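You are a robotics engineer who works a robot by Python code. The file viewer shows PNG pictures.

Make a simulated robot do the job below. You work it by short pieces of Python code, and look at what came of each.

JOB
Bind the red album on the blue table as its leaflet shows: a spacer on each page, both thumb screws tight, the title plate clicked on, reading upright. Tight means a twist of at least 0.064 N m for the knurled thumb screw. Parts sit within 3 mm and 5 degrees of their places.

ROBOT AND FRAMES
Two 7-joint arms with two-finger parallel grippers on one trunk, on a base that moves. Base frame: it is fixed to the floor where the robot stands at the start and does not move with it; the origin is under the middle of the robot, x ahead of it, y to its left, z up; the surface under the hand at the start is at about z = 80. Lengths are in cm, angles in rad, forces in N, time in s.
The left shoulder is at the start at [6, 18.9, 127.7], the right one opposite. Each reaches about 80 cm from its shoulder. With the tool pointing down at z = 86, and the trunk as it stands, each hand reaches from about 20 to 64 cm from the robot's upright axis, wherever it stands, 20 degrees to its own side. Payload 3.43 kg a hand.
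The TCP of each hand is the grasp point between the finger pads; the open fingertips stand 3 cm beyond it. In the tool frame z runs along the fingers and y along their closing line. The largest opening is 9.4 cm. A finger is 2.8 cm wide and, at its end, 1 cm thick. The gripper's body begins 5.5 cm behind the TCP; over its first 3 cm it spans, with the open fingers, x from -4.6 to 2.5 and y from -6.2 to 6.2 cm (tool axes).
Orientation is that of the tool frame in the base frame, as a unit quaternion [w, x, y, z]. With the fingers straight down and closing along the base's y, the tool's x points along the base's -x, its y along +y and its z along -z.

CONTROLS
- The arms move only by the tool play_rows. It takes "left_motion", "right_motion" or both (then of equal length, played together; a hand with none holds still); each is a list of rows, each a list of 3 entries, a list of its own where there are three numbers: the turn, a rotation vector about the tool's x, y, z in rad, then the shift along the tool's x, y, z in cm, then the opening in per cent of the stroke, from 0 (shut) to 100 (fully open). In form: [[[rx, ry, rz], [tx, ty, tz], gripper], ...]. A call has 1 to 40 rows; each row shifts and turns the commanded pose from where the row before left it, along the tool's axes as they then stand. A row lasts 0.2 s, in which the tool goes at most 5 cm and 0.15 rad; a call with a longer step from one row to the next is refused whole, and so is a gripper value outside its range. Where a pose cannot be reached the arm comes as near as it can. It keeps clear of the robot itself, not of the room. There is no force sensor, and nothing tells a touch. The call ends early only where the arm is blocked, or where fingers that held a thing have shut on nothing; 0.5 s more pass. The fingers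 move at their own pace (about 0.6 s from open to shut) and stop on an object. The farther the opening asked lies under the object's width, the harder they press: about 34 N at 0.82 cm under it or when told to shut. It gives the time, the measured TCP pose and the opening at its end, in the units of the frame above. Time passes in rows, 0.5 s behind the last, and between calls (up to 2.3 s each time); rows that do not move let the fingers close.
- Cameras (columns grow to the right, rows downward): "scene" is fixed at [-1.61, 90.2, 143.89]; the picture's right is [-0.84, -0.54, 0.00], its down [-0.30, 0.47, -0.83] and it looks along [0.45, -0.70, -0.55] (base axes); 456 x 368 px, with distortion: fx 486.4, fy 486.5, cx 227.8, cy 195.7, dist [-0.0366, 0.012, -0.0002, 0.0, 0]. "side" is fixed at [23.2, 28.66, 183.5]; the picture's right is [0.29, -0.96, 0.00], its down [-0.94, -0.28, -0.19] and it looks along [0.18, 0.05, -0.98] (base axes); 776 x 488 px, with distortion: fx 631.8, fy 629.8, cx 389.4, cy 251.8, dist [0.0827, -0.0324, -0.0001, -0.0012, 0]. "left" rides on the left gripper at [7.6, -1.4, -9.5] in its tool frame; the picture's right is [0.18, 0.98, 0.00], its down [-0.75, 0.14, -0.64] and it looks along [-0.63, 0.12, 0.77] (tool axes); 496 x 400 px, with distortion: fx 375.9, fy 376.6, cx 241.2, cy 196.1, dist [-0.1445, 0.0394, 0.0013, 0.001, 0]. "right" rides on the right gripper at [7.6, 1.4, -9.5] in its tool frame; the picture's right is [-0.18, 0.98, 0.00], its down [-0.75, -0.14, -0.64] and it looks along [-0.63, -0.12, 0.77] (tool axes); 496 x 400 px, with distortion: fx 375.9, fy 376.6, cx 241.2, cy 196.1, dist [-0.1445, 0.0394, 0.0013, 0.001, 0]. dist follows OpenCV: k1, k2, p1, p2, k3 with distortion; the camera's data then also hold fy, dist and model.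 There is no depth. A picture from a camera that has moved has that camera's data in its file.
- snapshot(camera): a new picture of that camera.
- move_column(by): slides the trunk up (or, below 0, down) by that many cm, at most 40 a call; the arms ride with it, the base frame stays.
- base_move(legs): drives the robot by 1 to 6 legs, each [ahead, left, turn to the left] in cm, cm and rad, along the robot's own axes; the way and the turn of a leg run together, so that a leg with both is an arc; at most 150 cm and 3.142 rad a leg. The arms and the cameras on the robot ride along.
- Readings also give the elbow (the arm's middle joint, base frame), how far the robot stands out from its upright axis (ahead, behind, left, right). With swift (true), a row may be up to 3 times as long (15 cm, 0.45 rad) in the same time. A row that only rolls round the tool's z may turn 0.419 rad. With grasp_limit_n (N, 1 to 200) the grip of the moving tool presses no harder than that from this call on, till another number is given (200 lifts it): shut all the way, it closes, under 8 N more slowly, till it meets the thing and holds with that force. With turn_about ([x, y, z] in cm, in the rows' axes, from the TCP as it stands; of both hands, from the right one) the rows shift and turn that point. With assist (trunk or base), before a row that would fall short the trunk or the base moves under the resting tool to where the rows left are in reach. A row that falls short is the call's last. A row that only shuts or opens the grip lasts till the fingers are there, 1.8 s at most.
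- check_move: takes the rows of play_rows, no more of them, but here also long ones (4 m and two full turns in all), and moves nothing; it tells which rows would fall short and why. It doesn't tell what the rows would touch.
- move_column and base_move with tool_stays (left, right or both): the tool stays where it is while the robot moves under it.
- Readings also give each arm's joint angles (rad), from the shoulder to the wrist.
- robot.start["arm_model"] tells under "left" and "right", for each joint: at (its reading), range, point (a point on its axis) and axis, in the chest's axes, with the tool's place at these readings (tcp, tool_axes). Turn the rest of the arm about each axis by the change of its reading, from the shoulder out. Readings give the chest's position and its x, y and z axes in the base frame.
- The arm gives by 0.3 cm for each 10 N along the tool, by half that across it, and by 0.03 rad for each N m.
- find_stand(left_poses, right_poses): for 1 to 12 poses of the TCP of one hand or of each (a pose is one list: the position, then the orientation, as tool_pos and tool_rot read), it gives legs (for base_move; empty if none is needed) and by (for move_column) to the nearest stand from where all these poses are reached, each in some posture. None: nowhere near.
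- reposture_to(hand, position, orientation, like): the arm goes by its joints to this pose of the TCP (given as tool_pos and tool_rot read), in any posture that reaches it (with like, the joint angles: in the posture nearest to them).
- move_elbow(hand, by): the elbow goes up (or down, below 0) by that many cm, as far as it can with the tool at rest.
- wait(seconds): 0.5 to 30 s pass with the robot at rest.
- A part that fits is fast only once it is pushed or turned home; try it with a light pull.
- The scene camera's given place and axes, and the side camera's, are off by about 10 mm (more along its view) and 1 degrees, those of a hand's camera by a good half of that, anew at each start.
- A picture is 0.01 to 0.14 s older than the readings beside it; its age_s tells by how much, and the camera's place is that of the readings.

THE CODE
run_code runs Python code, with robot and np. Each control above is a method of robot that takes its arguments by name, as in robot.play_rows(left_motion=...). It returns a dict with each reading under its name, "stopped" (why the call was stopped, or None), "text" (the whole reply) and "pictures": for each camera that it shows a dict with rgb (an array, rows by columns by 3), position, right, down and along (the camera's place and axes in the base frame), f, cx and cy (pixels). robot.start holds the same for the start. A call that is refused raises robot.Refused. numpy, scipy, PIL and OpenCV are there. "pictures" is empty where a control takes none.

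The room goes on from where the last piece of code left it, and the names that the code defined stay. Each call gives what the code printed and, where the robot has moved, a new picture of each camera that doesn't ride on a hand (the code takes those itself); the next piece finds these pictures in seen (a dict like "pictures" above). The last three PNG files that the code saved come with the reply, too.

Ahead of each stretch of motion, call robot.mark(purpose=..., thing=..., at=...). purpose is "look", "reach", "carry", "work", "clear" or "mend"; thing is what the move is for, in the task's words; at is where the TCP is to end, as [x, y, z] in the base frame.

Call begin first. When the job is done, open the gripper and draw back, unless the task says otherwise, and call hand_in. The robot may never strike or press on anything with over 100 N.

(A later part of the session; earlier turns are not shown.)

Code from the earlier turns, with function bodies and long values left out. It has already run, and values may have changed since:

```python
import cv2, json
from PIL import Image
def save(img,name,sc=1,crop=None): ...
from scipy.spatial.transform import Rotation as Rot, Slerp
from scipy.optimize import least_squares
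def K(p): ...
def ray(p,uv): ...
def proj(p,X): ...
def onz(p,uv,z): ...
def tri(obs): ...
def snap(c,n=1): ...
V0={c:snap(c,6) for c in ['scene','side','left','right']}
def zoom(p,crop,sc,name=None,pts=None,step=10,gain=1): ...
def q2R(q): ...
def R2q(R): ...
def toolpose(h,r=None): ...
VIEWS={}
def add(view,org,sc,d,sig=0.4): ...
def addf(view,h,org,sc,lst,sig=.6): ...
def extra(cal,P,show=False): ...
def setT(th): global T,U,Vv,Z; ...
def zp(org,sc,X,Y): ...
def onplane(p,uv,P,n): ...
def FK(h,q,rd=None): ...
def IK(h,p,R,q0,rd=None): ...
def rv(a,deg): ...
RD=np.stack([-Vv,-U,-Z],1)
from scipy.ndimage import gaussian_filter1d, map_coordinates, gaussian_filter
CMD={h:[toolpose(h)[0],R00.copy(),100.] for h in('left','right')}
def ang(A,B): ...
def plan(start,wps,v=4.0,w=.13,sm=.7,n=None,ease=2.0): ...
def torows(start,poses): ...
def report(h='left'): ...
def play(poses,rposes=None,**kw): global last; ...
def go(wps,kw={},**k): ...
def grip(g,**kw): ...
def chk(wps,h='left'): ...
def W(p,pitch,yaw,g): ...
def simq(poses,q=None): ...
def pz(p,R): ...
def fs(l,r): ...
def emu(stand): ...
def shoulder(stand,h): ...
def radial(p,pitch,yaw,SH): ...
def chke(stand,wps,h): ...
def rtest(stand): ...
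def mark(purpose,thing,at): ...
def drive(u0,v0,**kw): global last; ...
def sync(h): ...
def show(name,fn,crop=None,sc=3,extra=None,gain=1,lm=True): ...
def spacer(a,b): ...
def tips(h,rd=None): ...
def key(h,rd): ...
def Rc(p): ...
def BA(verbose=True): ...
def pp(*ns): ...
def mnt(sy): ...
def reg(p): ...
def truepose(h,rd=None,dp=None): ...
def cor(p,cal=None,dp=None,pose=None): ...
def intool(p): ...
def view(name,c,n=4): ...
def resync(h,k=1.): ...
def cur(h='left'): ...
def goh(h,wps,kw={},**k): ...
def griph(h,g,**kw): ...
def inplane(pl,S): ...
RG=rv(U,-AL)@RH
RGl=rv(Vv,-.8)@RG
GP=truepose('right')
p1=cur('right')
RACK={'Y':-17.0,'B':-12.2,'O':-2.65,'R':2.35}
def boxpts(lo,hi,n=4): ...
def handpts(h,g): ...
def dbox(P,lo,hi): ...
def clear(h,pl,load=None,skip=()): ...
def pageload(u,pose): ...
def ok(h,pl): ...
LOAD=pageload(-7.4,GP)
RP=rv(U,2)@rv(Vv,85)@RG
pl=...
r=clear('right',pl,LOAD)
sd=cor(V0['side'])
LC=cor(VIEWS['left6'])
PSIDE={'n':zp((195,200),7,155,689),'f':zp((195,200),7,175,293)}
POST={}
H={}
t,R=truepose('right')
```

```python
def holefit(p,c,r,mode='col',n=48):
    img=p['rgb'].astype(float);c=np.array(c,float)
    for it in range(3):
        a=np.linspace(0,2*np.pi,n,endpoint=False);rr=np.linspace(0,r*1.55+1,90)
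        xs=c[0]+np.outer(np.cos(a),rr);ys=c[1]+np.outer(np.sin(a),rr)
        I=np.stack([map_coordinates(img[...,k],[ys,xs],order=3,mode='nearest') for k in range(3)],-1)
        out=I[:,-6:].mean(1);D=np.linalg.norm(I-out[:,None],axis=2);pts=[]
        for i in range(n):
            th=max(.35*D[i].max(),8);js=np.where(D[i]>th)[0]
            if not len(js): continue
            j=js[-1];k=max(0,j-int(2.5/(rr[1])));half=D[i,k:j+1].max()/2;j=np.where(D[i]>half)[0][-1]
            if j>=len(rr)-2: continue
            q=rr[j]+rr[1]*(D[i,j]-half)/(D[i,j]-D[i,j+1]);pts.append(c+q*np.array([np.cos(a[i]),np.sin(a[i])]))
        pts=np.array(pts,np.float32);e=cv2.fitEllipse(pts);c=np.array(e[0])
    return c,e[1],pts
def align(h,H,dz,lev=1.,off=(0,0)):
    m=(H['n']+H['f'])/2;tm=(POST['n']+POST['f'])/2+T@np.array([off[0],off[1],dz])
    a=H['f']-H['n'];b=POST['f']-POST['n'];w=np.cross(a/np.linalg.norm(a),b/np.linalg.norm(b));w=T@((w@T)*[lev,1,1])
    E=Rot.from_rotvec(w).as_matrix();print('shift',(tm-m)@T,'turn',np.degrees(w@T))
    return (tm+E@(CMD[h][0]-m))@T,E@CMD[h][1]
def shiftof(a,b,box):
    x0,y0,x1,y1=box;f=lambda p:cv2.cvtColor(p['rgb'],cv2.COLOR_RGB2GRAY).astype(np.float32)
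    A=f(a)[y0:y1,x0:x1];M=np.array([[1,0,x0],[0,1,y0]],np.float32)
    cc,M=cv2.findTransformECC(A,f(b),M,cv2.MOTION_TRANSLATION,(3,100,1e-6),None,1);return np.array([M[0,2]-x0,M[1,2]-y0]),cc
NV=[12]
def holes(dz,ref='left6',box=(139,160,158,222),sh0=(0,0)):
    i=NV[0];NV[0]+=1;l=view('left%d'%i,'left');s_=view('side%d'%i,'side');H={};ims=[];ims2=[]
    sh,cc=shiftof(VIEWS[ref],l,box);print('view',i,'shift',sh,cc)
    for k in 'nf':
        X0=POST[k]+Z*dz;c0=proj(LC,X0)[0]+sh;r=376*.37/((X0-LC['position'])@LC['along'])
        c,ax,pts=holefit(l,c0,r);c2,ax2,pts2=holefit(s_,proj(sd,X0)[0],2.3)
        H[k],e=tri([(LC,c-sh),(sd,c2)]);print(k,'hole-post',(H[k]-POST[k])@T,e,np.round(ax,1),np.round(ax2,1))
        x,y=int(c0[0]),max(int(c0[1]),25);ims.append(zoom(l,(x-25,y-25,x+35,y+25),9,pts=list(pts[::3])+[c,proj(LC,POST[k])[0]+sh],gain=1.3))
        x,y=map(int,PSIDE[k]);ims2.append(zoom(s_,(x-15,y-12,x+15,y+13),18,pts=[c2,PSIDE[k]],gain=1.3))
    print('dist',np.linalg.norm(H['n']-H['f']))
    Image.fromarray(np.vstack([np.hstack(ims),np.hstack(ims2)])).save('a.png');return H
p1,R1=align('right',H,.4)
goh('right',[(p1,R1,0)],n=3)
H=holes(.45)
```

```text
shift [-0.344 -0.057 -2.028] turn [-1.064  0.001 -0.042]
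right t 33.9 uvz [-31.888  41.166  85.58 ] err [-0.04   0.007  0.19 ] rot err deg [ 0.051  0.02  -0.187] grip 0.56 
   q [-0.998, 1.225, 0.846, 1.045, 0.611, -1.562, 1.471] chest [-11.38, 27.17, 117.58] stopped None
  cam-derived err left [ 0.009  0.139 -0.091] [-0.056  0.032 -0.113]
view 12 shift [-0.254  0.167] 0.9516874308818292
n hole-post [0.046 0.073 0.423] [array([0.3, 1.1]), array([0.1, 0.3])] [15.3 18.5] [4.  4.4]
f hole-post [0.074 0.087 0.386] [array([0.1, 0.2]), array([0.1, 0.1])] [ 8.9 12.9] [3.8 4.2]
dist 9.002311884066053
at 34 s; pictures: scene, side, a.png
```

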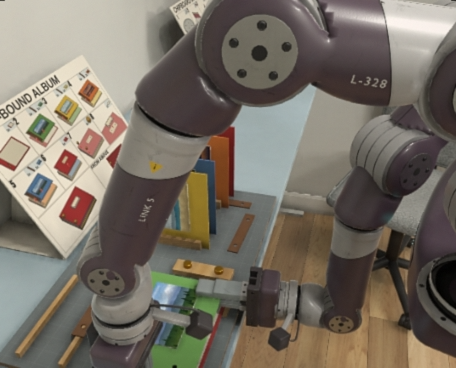

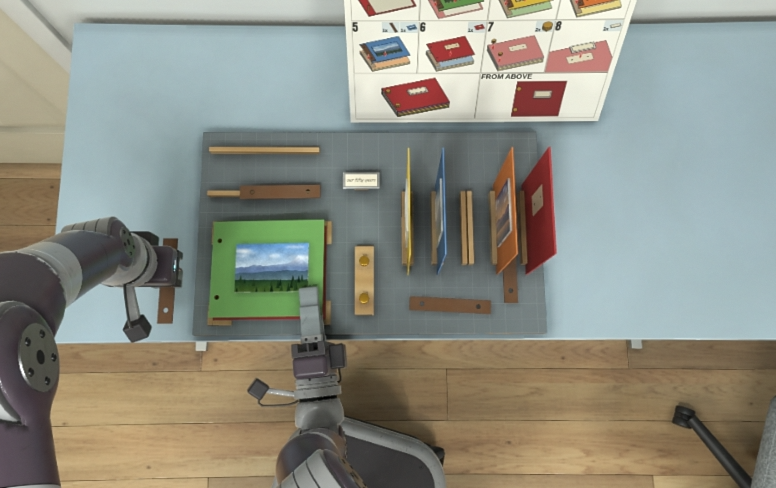

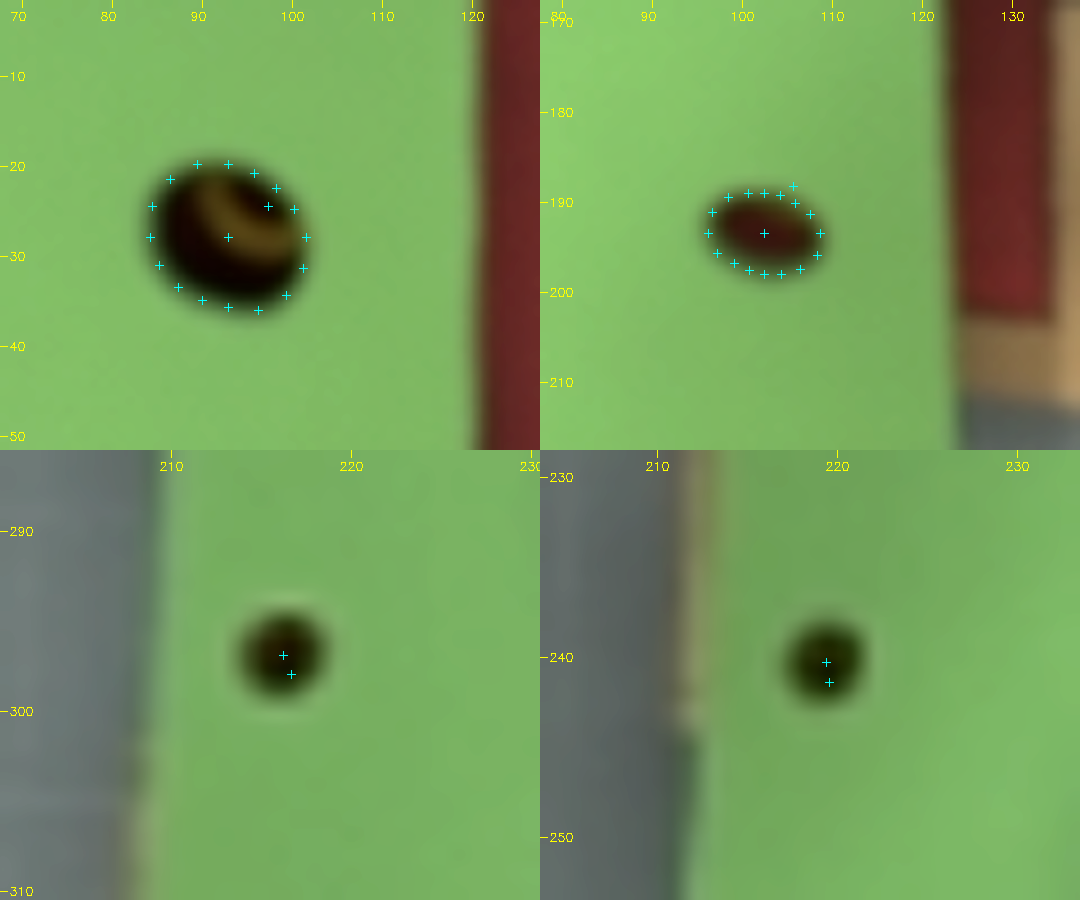

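```python
p1,R1=align('right',H,.2,lev=0)
pl=plan(CMD['right'],[(p1,R1,0)],n=1);pl+=plan(pl[-1],[(p1-[0,0,.8],R1,0)],n=3)
play(None,pl)
view('left13','left');show('left13','a.png',(0,0,240,260),4,lm=False)
view('right13','right');show('right13','b.png',(100,0,350,280),4,gain=1.3,lm=False)
zoom(view('side13','side'),(195,200,395,380),6,'c.png')
```

```text
shift [-0.06  -0.08  -0.204] turn [-0.     0.     0.175]
right t 35.0 uvz [-31.845  41.205  84.5  ] err [0.044 0.082 0.115] rot err deg [-0.084  0.026  0.104] grip 0.56 
   q [-0.997, 1.267, 0.834, 1.014, 0.599, -1.559, 1.47] chest [-11.38, 27.17, 117.58] stopped None
  cam-derived err left [ 0.012  0.149 -0.091] [-0.056  0.032 -0.113]
  cam-derived err right [-0.138  0.165  0.183] [0.001 0.132 0.238]
at 35 s; pictures: scene, side, a.png, b.png, c.png
```

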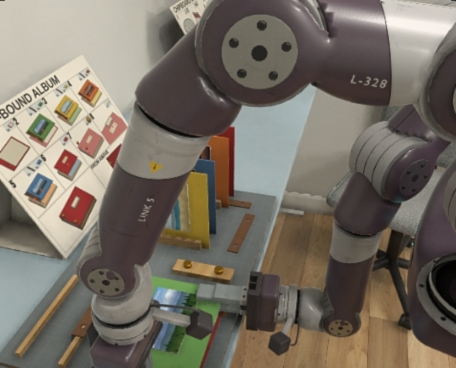

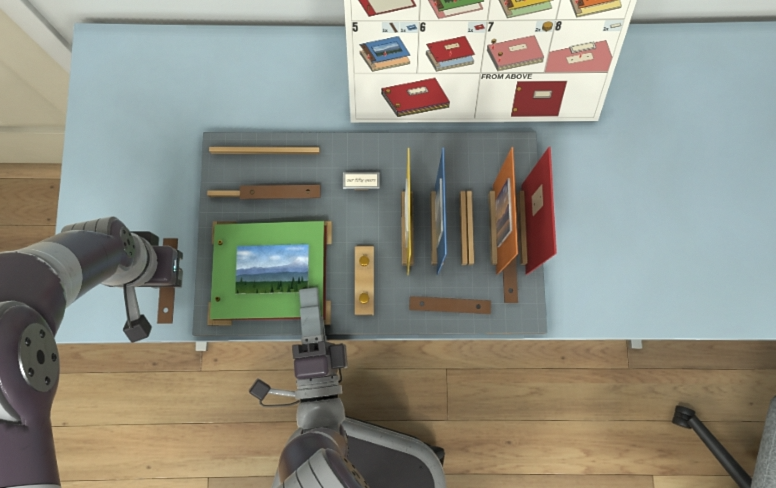

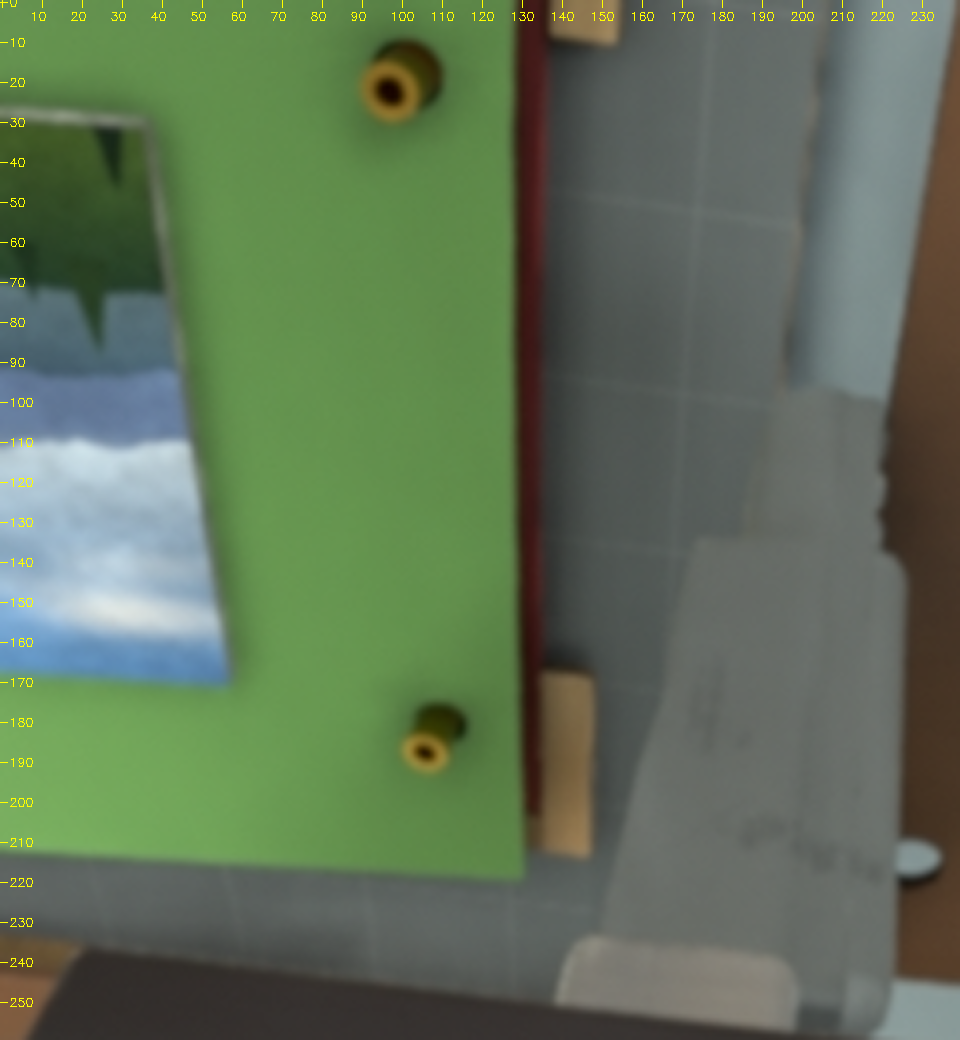

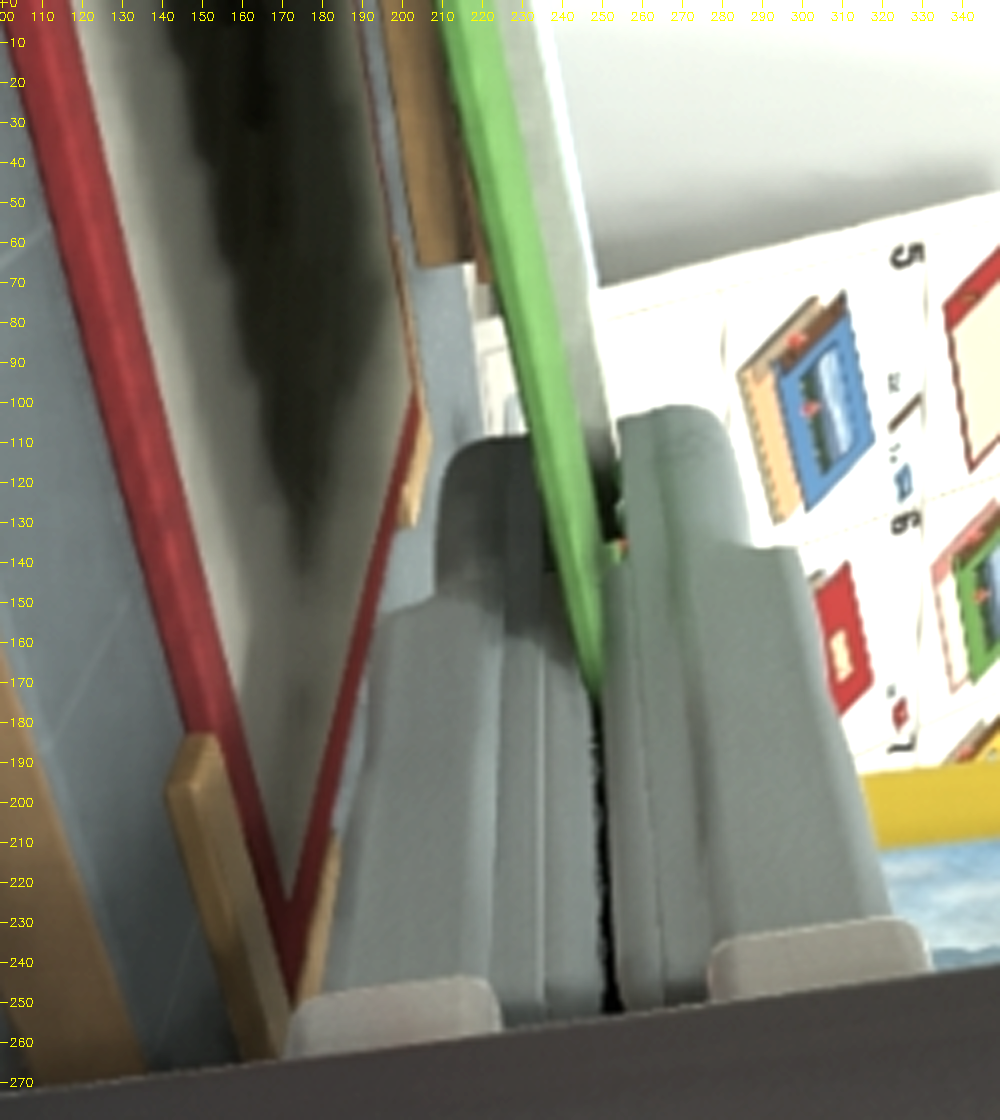

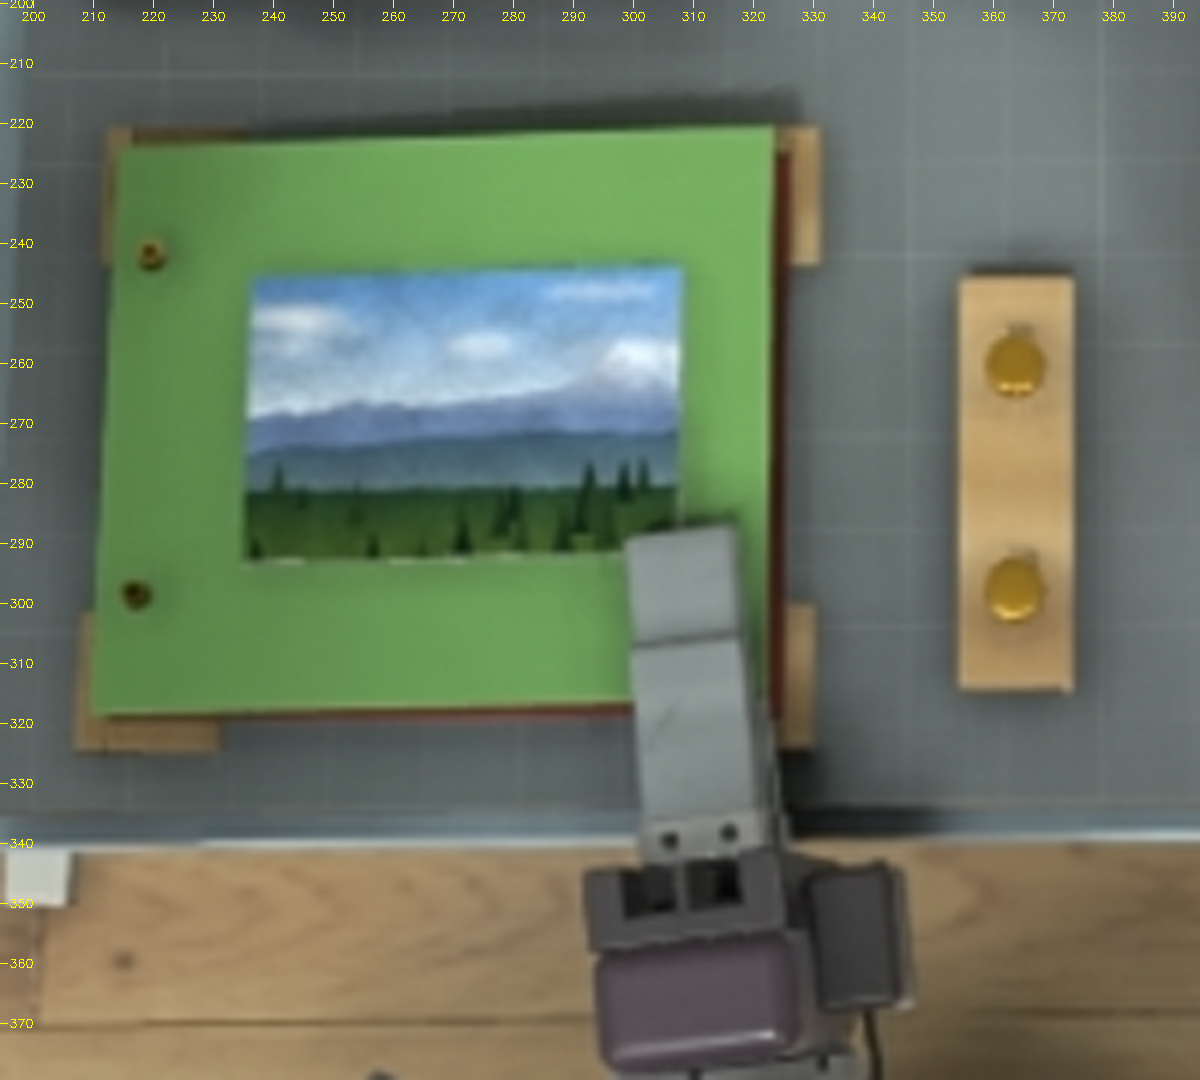

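```python
p1=cur('right')+[-.05,-.03,-.85];R1=rv(Vv,-1.5)@CMD['right'][1]
pl=plan(CMD['right'],[(p1,R1,0)],n=3)
play(None,pl)
mark('clear','green page',p1+[4.2,-1.5,0])
griph('right',14)
view('left14','left');show('left14','a.png',(0,0,240,260),3,lm=False)
view('right14','right');show('right14','b.png',(100,0,350,280),4,gain=1.3,lm=False)
```

```text
right t 36.3 uvz [-32.025  41.092  83.53 ] err [-0.086 -0.001 -0.005] rot err deg [ 0.062 -0.042  0.053] grip 0.56 
   q [-1.002, 1.358, 0.674, 1.124, 0.607, -1.593, 1.466] chest [-11.48, 27.12, 117.57] stopped None
right t 37.0 uvz [-32.134  41.041  83.85 ] err [-0.195 -0.052  0.315] rot err deg [-0.063 -0.145  0.046] grip 1.29 
   q [-1.002, 1.351, 0.675, 1.131, 0.607, -1.588, 1.468] chest [-11.53, 27.04, 117.47] stopped None
  cam-derived err left [ 0.018  0.106 -0.08 ] [-0.041  0.04  -0.112]
  cam-derived err right [-0.076  0.011  0.355] [-0.062  0.097  0.019]
at 37 s; pictures: scene, side, a.png, b.png
```

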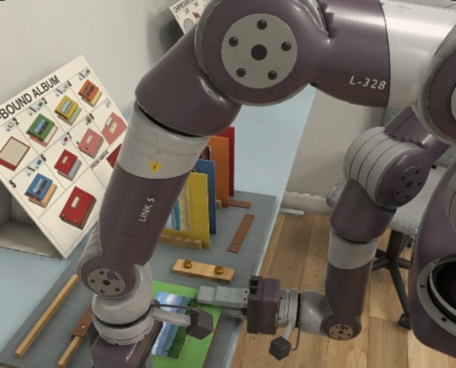

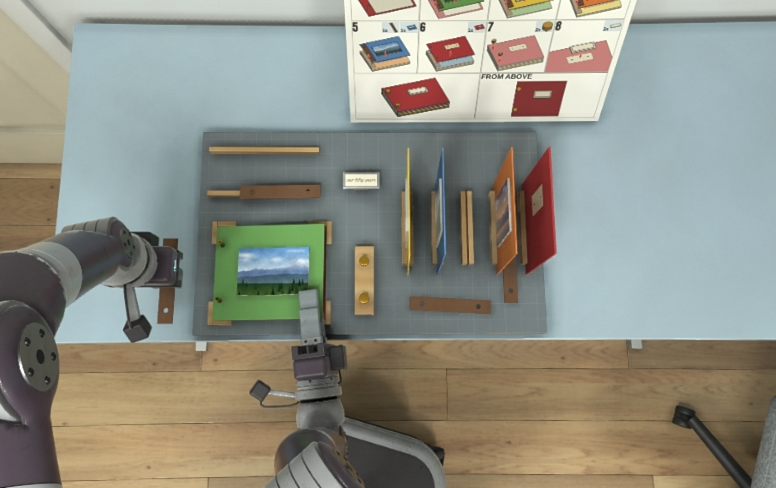

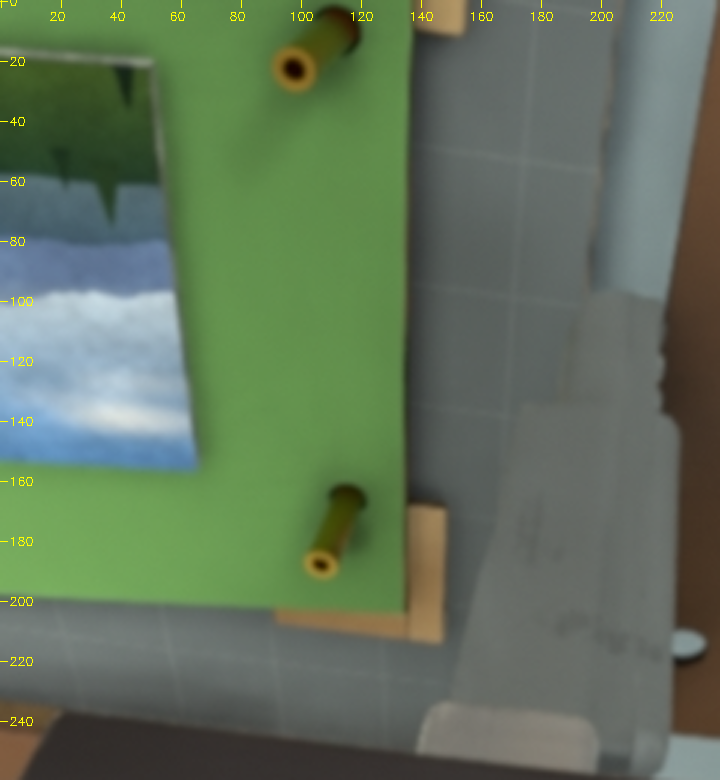

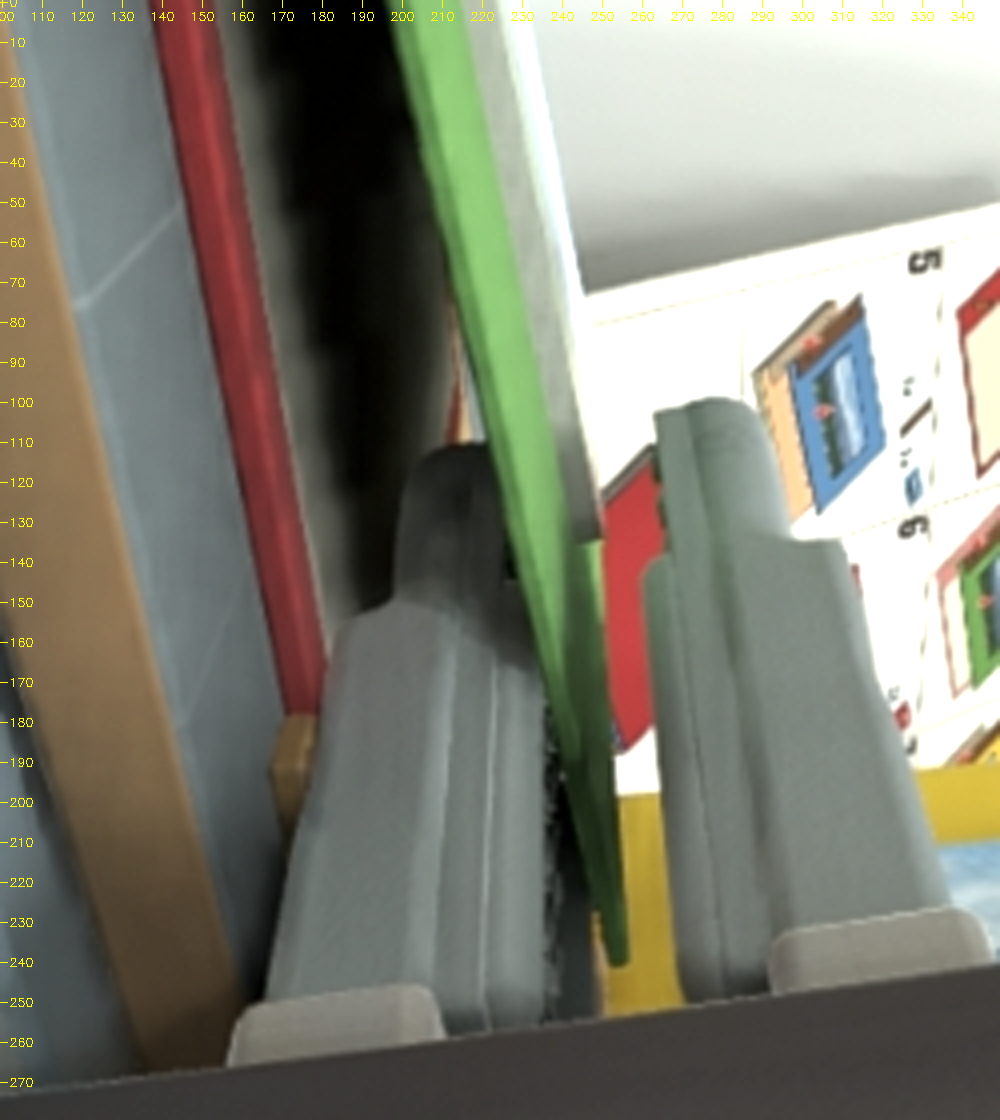

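```python
p1=cur('right');R1=CMD['right'][1]
pl=plan(CMD['right'],[(p1+[0.1,0,.4],R1,14)],n=1);pl+=plan(pl[-1],[(p1+[4.4,-.2,.35],R1,14)],v=1.2)
clear('right',pl);ok('right',pl)
play(None,pl)
view('left15','left');show('left15','a.png',(0,0,240,260),3,lm=False)
view('right15','right');show('right15','b.png',(100,0,350,280),3,gain=1.3,lm=False)
```

```text
7 {'Y': (9.14, 6), 'B': (13.81, 6), 'O': (22.13, 6), 'R': (26.54, 6), 'table': (0.53, 0), 'mat': (0.52, 0), 'screws': (0.71, 6), 'plate': (16.68, 3), 'other': (14.48, 0)}
every row is in reach
right t 38.7 uvz [-27.681  41.07   83.96 ] err [-0.141  0.176  0.075] rot err deg [ 0.11  -0.107  0.123] grip 1.35 
   q [-0.888, 1.312, 0.74, 1.189, 0.496, -1.665, 1.503] chest [-11.42, 27.05, 117.54] stopped None
  cam-derived err left [ 0.009  0.139 -0.082] [-0.059  0.028 -0.112]
  cam-derived err right [-0.256  0.265  0.106] [0.08  0.015 0.147]
at 39 s; pictures: scene, side, a.png, b.png
```

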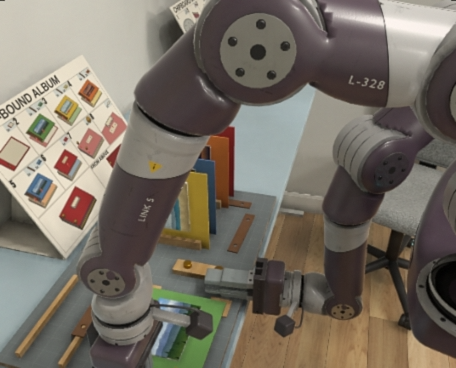

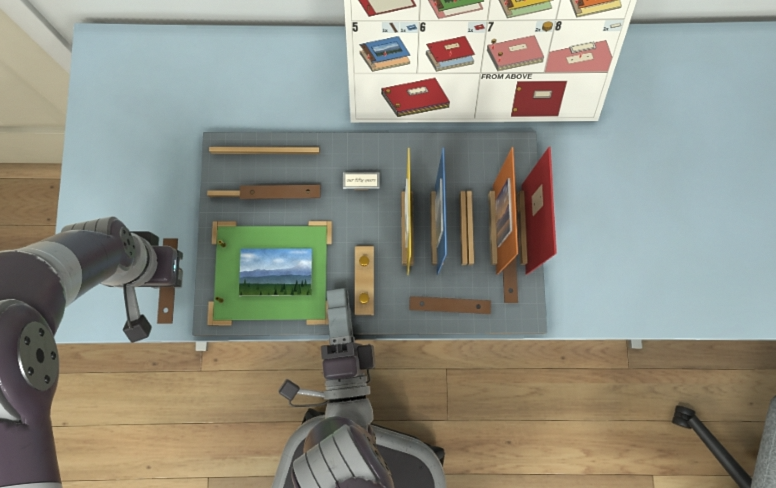

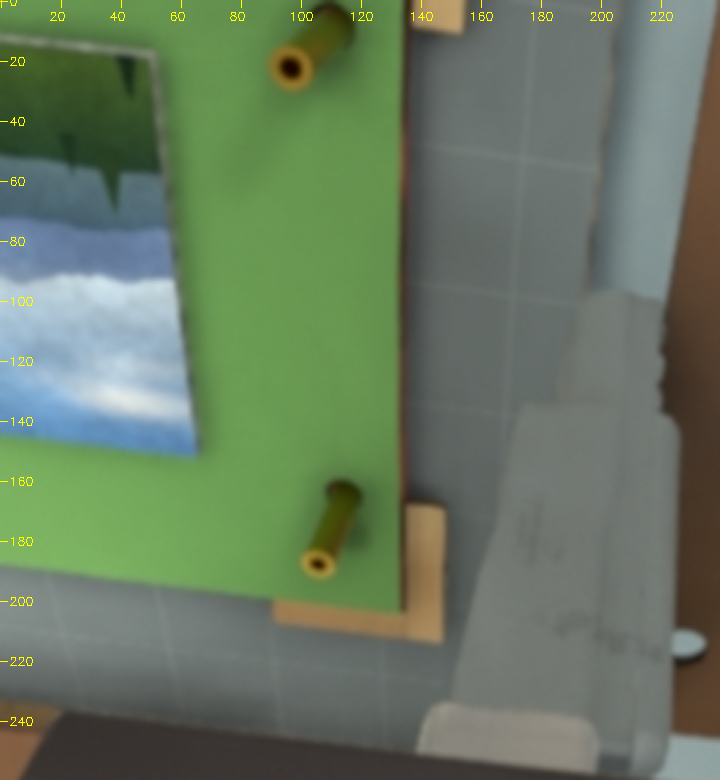

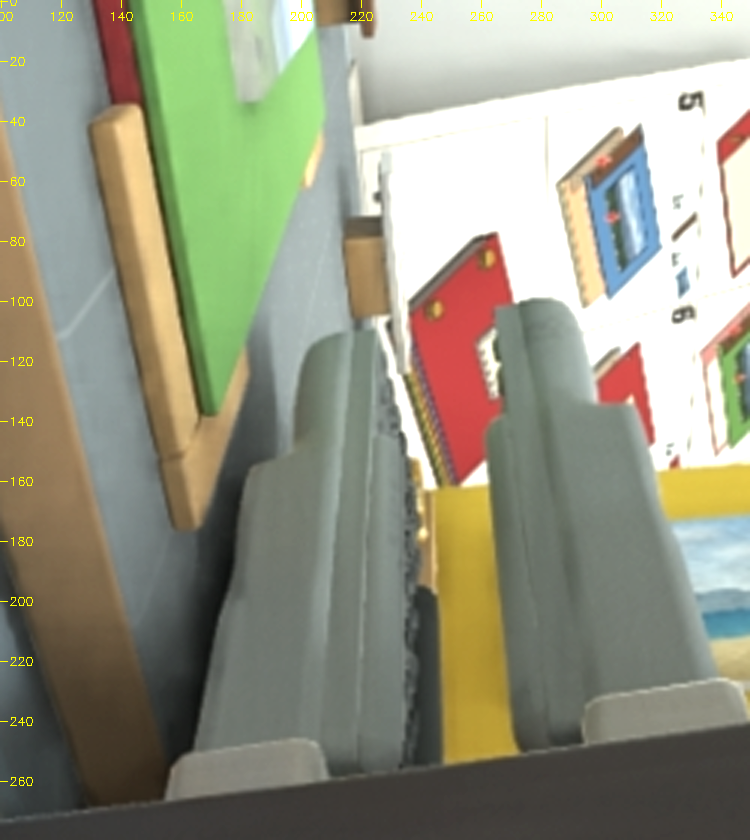

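```python
def postfit(p,c,r):
    img=p['rgb'].astype(float);g=img[...,0]+img[...,1];c=np.array(c,float)
    ys,xs=np.mgrid[:g.shape[0],:g.shape[1]]
    for it in range(4):
        m=(xs-c[0])**2+(ys-c[1])**2<r*r;w=np.clip((g[m].min()+np.percentile(g[m],75))/2-g[m],0,None);c=np.array([xs[m]@w,ys[m]@w])/w.sum()
    return c
l=VIEWS['left15'];sh,cc=shiftof(VIEWS['left6'],l,(139,160,158,222));print(sh)
for k,c,r in(('n',(96.5,22),5.5),('f',(105.7,187.6),3.5)):
    c=postfit(l,c,r);POST[k]=onz(LC,c-sh,83.526);print(k,c,POST[k]@T)
SPH={'n':np.array([4.545,.04,3.08]),'f':np.array([-4.455,.04,3.08])}
t,R=truepose('left',VIEWS['left6']['rd']);print((t-CMD['left'][0])@T);CMD['left']=[t,R,0.]
WAIT=cur()
PM=(POST['n']+POST['f'])/2@T
tgt=PM+[0,0,.65]-(RD@(SPH['n']+SPH['f'])/2)@T
mark('carry','spacer',tgt-[0,0,2.5])
go([(tgt+[-.8,-.2,1.4],RD,0),(tgt,RD,0)],v=2.2)
view('left16','left');show('left16','a.png',(100,0,400,270),4,[POST['n'],POST['f']],1.2,lm=False)
```

```text
[-0.446  0.14 ]
n [96.457 22.228] [-46.441  42.918  83.526]
f [105.605 187.611] [-46.475  51.941  83.526]
[ 0.074 -0.068  0.017]
left t 40.7 uvz [-46.48   47.561  87.2  ] err [-0.062  0.086 -0.056] rot err deg [ 0.08  -0.243 -0.275] grip 2.14 
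   q [0.314, 0.642, 0.651, 1.438, 0.005, 0.407, -0.035] chest [-11.4, 27.04, 117.54] stopped None
  cam-derived err left [-0.086  0.101 -0.069] [-0.045 -0.185 -0.093]
at 41 s; pictures: scene, side, a.png
```

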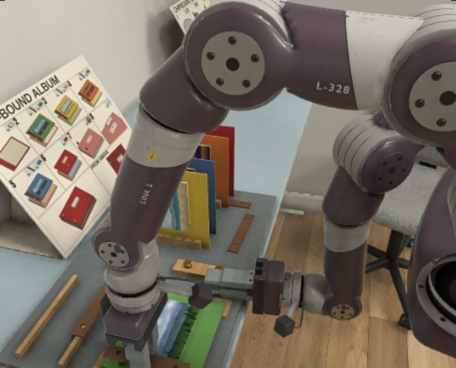

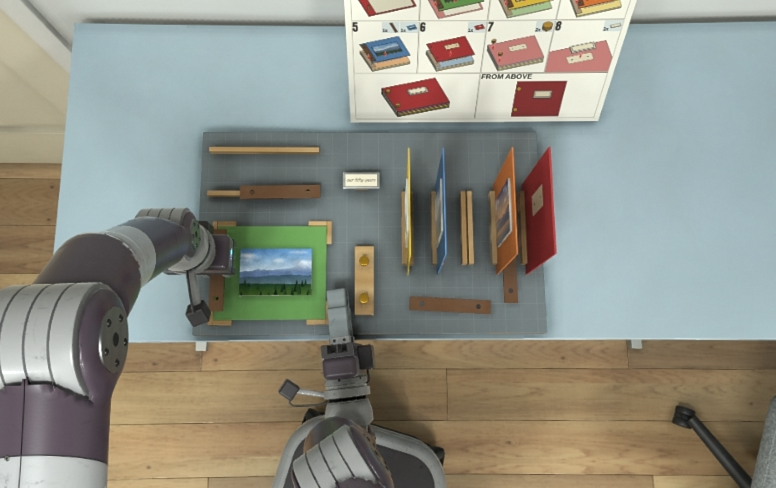

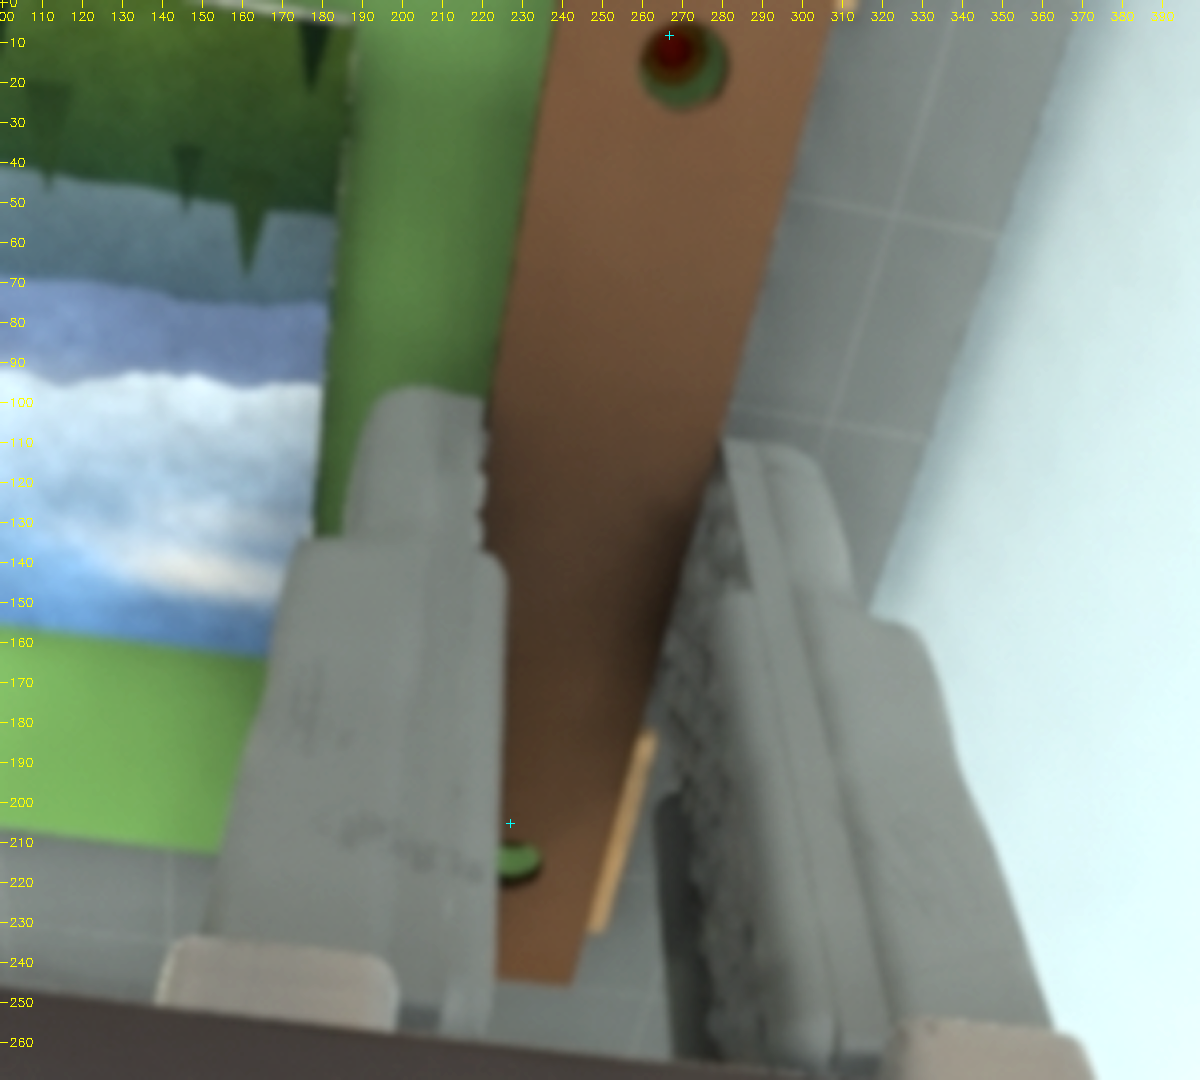

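```python
p=intool(VIEWS['left16'])
print('post in tool',onz(p,(268.2,12.4),3.68))
zm=87.2-80.9
for a,b,z in[((948,0),(830,428),zm),((1075,0),(872,605),zm),((355,30),(313,530),87.2-81.75),((658,735),(606,932),87.2-81.25)]:
    A=onz(p,zp((100,0),4,*a),z);B=onz(p,zp((100,0),4,*b),z);print(A,B,np.degrees(np.arctan2(B[1]-A[1],A[0]-B[0])))
for a,b,z in[((533,20),(508,430),80.9),((154,58),(196,455),81.75),((446,510),(443,640),81.25)]:
    A=onz(LC,zp((0,0),3,*a)-sh,z)@T;B=onz(LC,zp((0,0),3,*b)-sh,z)@T;print(A,B,np.degrees(np.arctan2(A[0]-B[0],B[1]-A[1])))
```

```text
post in tool [4.529 0.025 3.68 ]
[4.979 2.942 6.3  ] [0.093 3.082 6.3  ] 1.637584389965593
[5.258 4.22  6.3  ] [-2.225  4.323  6.3  ] 0.7909923458476712
[ 3.814 -2.813  5.45 ] [-1.816 -2.747  5.45 ] 0.6723805796500021
[-4.506  1.987  5.95 ] [-8.306  2.03   5.95 ] 0.6514282362883647
[-49.46  42.47  80.9 ] [-49.577  50.173  80.9  ] 0.8656601678453327
[-43.695  43.59   81.75 ] [-43.626  51.131  81.75 ] -0.5172380686935656
[-48.467  52.061  81.25 ] [-48.458  55.714  81.25 ] -0.14340472985560307
at 41 s; pictures: none, as the robot has not moved
```

```python
def edgepts(p,a,b,w=4,n=30,ridge=False):
    img=gaussian_filter(p['rgb'].astype(float),(.7,.7,0));a=np.array(a,float);b=np.array(b,float);d=(b-a)/np.linalg.norm(b-a);nn=np.array([-d[1],d[0]]);out=[]
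    tt=np.linspace(-w,w,int(20*w)+1)
    for f in np.linspace(0,1,n):
        c=a+f*(b-a);I=0
        for o in(-1,0,1):
            Q=c+o*d+np.outer(tt,nn);I=I+np.stack([map_coordinates(img[...,k],[Q[:,1],Q[:,0]],order=1,mode='nearest') for k in range(3)],1)
        I=gaussian_filter1d(I,4,axis=0)
        if ridge: g=I.sum(1);g=g-np.linspace(g[0],g[-1],len(g))
        else: g=np.linalg.norm(np.gradient(I,axis=0),axis=1)
        j=g.argmax();ww=np.clip(g-.5*g[j],0,None)*(abs(tt-tt[j])<2.5);out.append(c+nn*(ww@tt)/ww.sum())
    return np.array(out)
def lineon(cam,pts,z,M=None):
    Q=np.array([onz(cam,q,z) for q in pts]);Q=Q@M if M is not None else Q
    k=np.polyfit(Q[:,0],Q[:,1],1);r=Q[:,1]-np.polyval(k,Q[:,0]);m=abs(r)<2*r.std()+1e-4;k=np.polyfit(Q[m,0],Q[m,1],1);return round(-np.degrees(k[0]),2),round(Q[m,1].mean(),3),round(r[m].std(),4)
l16=VIEWS['left16']
for nm,a,b,z,rg in[('grid',(940,25),(836,405),zm,1),('mat',(1068,20),(878,590),zm,0),('photo',(352,40),(314,520),5.45,0),('block',(655,750),(608,922),5.95,0),('spL',(550,20),(492,390),3.08,0),('spR',(822,40),(726,420),3.08,0),('spR2',(640,745),(575,970),3.08,0)]:
    print(nm,lineon(p,edgepts(l16,zp((100,0),4,*a),zp((100,0),4,*b),w=2.5 if nm in('block','spR2') else 4,ridge=rg),z))
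for nm,a,b,z,rg in[('grid',(533,20),(508,430),80.9,1),('photo',(156,70),(196,440),81.75,0),('block',(446,515),(444,630),81.25,0),('cover',(411,50),(406,490),81.25,0)]:
    print(nm,lineon(LC,edgepts(l,zp((0,0),3,*a),zp((0,0),3,*b),ridge=rg)-sh,z,RD))
```

```text
grid (np.float64(0.3), np.float64(3.047), np.float64(0.0033))
mat (np.float64(0.0), np.float64(4.306), np.float64(0.0087))
photo (np.float64(0.8), np.float64(-2.802), np.float64(0.0129))
block (np.float64(-0.0), np.float64(1.995), np.float64(0.0067))
spL (np.float64(0.0), np.float64(-1.047), np.float64(0.0085))
spR (np.float64(-0.15), np.float64(1.146), np.float64(0.0042))
spR2 (np.float64(-0.05), np.float64(1.123), np.float64(0.0023))
grid (np.float64(0.06), np.float64(49.481), np.float64(0.018))
photo (np.float64(0.48), np.float64(43.632), np.float64(0.0106))
block (np.float64(-0.07), np.float64(48.43), np.float64(0.0094))
cover (np.float64(0.09), np.float64(47.515), np.float64(0.0049))
at 41 s; pictures: none, as the robot has not moved
```

```python
R1=rv(Z,.25)@CMD['left'][1];p1=cur()+[-.01,.02,-.9]
go([(p1,R1,0)],n=3)
view('left17','left');show('left17','a.png',(100,0,400,270),4,[POST['n'],POST['f']],1.2,lm=False)
```

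```text
left t 41.6 uvz [-46.61   47.579  86.3  ] err [-0.182  0.084 -0.056] rot err deg [-0.13  -0.097  0.059] grip 2.14 
   q [0.316, 0.665, 0.654, 1.424, 0.007, 0.396, -0.03] chest [-11.4, 27.04, 117.54] stopped None
  cam-derived err left [-0.21   0.15   0.014] [-0.092 -0.292  0.094]
at 42 s; pictures: scene, side, a.png
```

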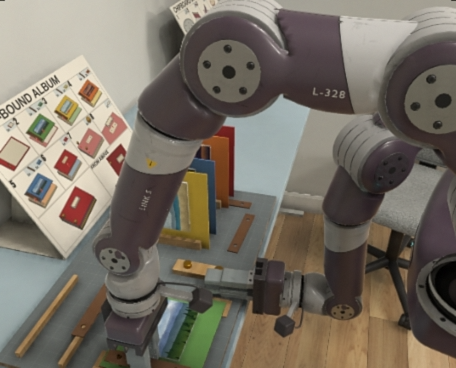

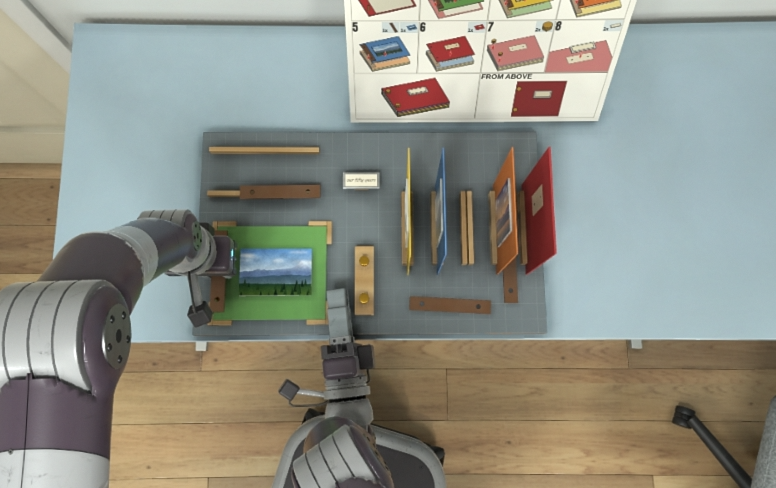

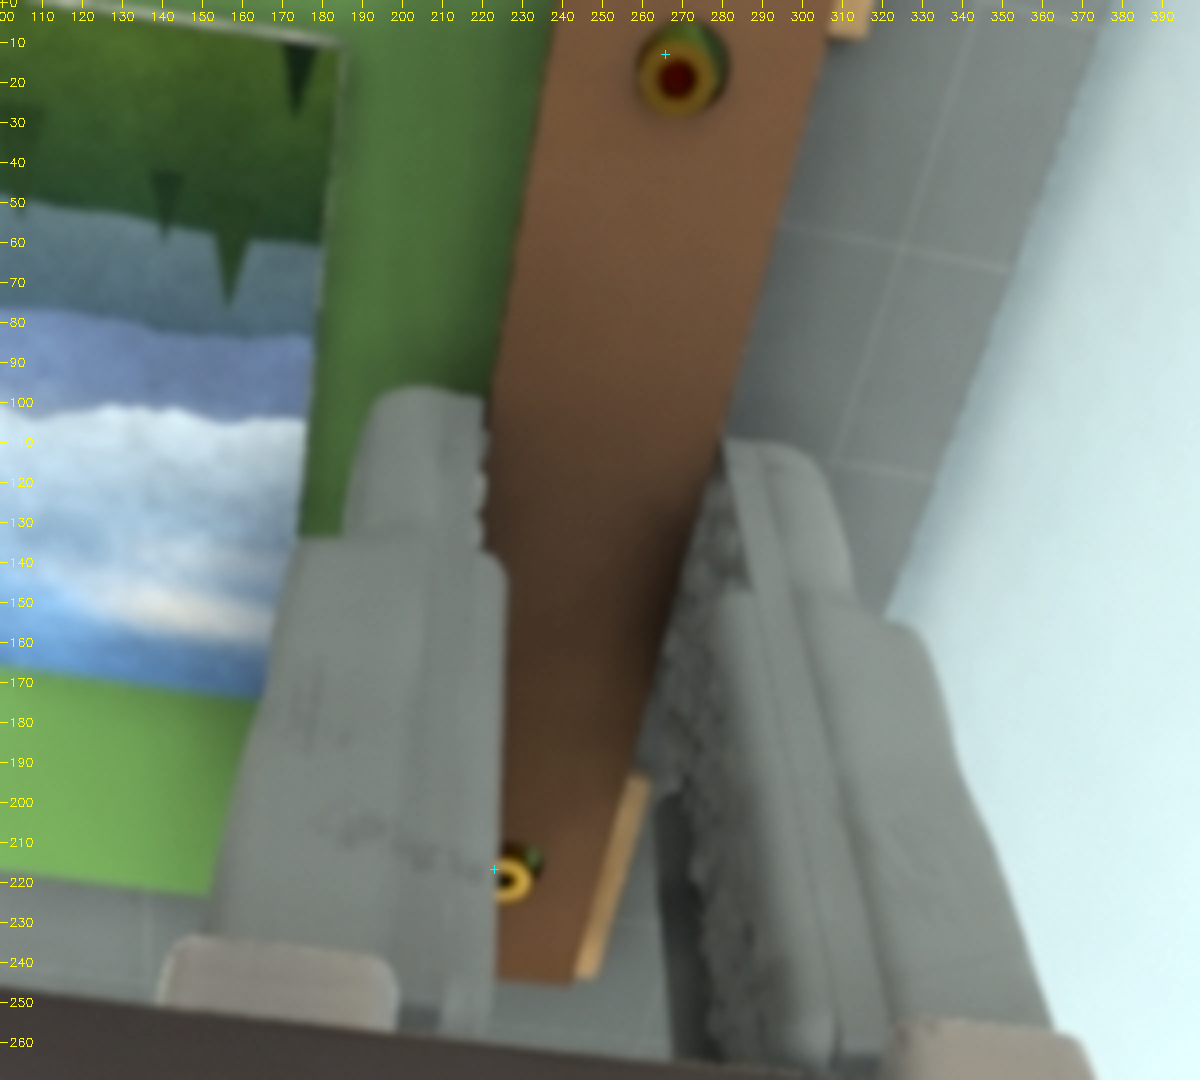

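```python
p1=cur()+[.04,0,-1.5]
pl=plan(CMD['left'],[(p1,R1,0)],n=3);pl+=[pl[-1],[pl[-1][0],pl[-1][1],30]]
play(pl)
view('left18','left');show('left18','a.png',(100,0,400,270),3,None,1.2,lm=False)
cA,yA=spacer('A1','A2');print(cA,yA);RA=rv(Z,-90+yA)@RD
pl=plan(CMD['left'],[(p1+[0,0,4],R1,30),((-40,56,90),rv(Z,-70)@RD,38),((cA[0],cA[1],87.0),RA,38)],v=3)
clear('left',pl);ok('left',pl)
```

```text
left t 42.7 uvz [-46.674  47.504  84.97 ] err [-0.286  0.01   0.114] rot err deg [ 0.34  -0.049  0.059] grip 2.84 
   q [0.314, 0.7, 0.665, 1.405, 0.003, 0.363, -0.024] chest [-11.41, 27.03, 117.54] stopped None
  cam-derived err left [-0.258 -0.03   0.018] [ 0.205 -0.111  0.093]
[-37.489  60.618  82.367] 0.927670163291388
16 {'Y': (15.31, 15), 'B': (20.11, 15), 'O': (29.66, 15), 'R': (34.66, 15), 'table': (1.69, 0), 'mat': (1.09, 0), 'screws': (12.55, 14), 'plate': (8.83, 15), 'other': (10.31, 0)}
every row is in reach
at 43 s; pictures: scene, side, a.png
```

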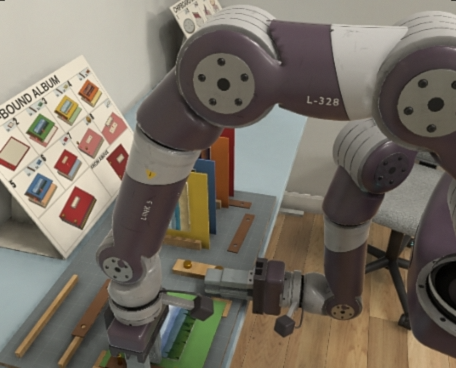

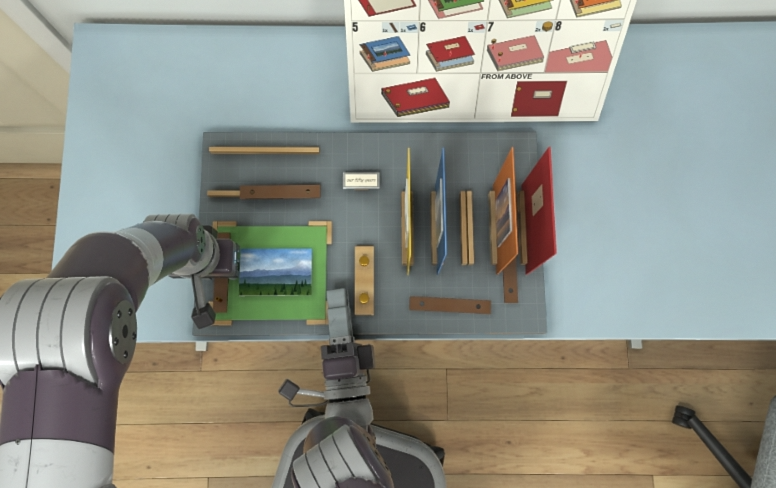

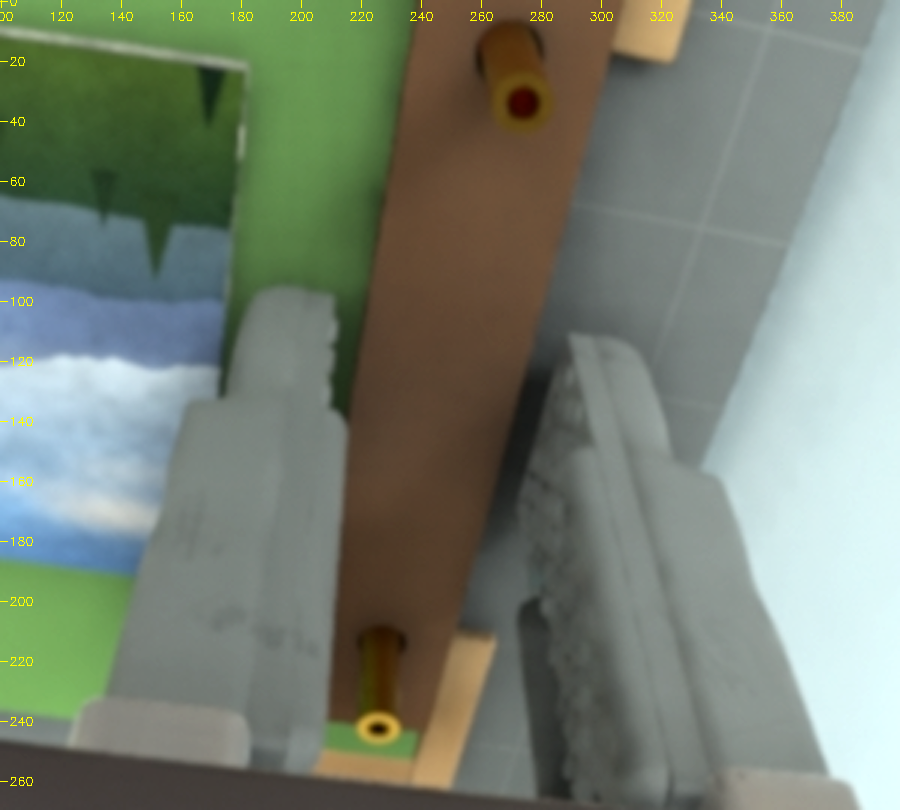

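```python
mark('reach','spacer',(cA[0],cA[1],85.3))
play(pl)
view('left19','left');show('left19','a.png',(100,0,400,270),4,None,1.2)
def spacer_in_tool(name,z0,x0=0):
    l=VIEWS[name];p=intool(l);out=[];P=[]
    for x in(4.5,-4.5):
        X0=np.array([x+x0,0,z0]);c,ax,pts=holefit(l,proj(p,X0)[0],376*.37/((X0-p['position'])@p['along']));out.append(c);P+=list(pts[::3])+[c];print(c,ax)
    z=least_squares(lambda z:np.linalg.norm(onz(p,out[0],z[0])-onz(p,out[1],z[0]))-9,[z0]).x[0]
    a,b=onz(p,out[0],z),onz(p,out[1],z);print('holes in tool',a,b);return a,b
```

```text
left t 46.3 uvz [-37.61   60.653  87.   ] err [-0.121  0.035  0.   ] rot err deg [-0.138  0.183  0.039] grip 3.42 
   q [0.138, 1.143, 0.293, 0.85, -0.005, 0.853, -1.401] chest [-11.4, 27.08, 117.49] stopped None
  cam-derived err left [-0.169  0.028 -0.054] [-0.02   0.299  0.124]
at 46 s; pictures: scene, side, a.png
```

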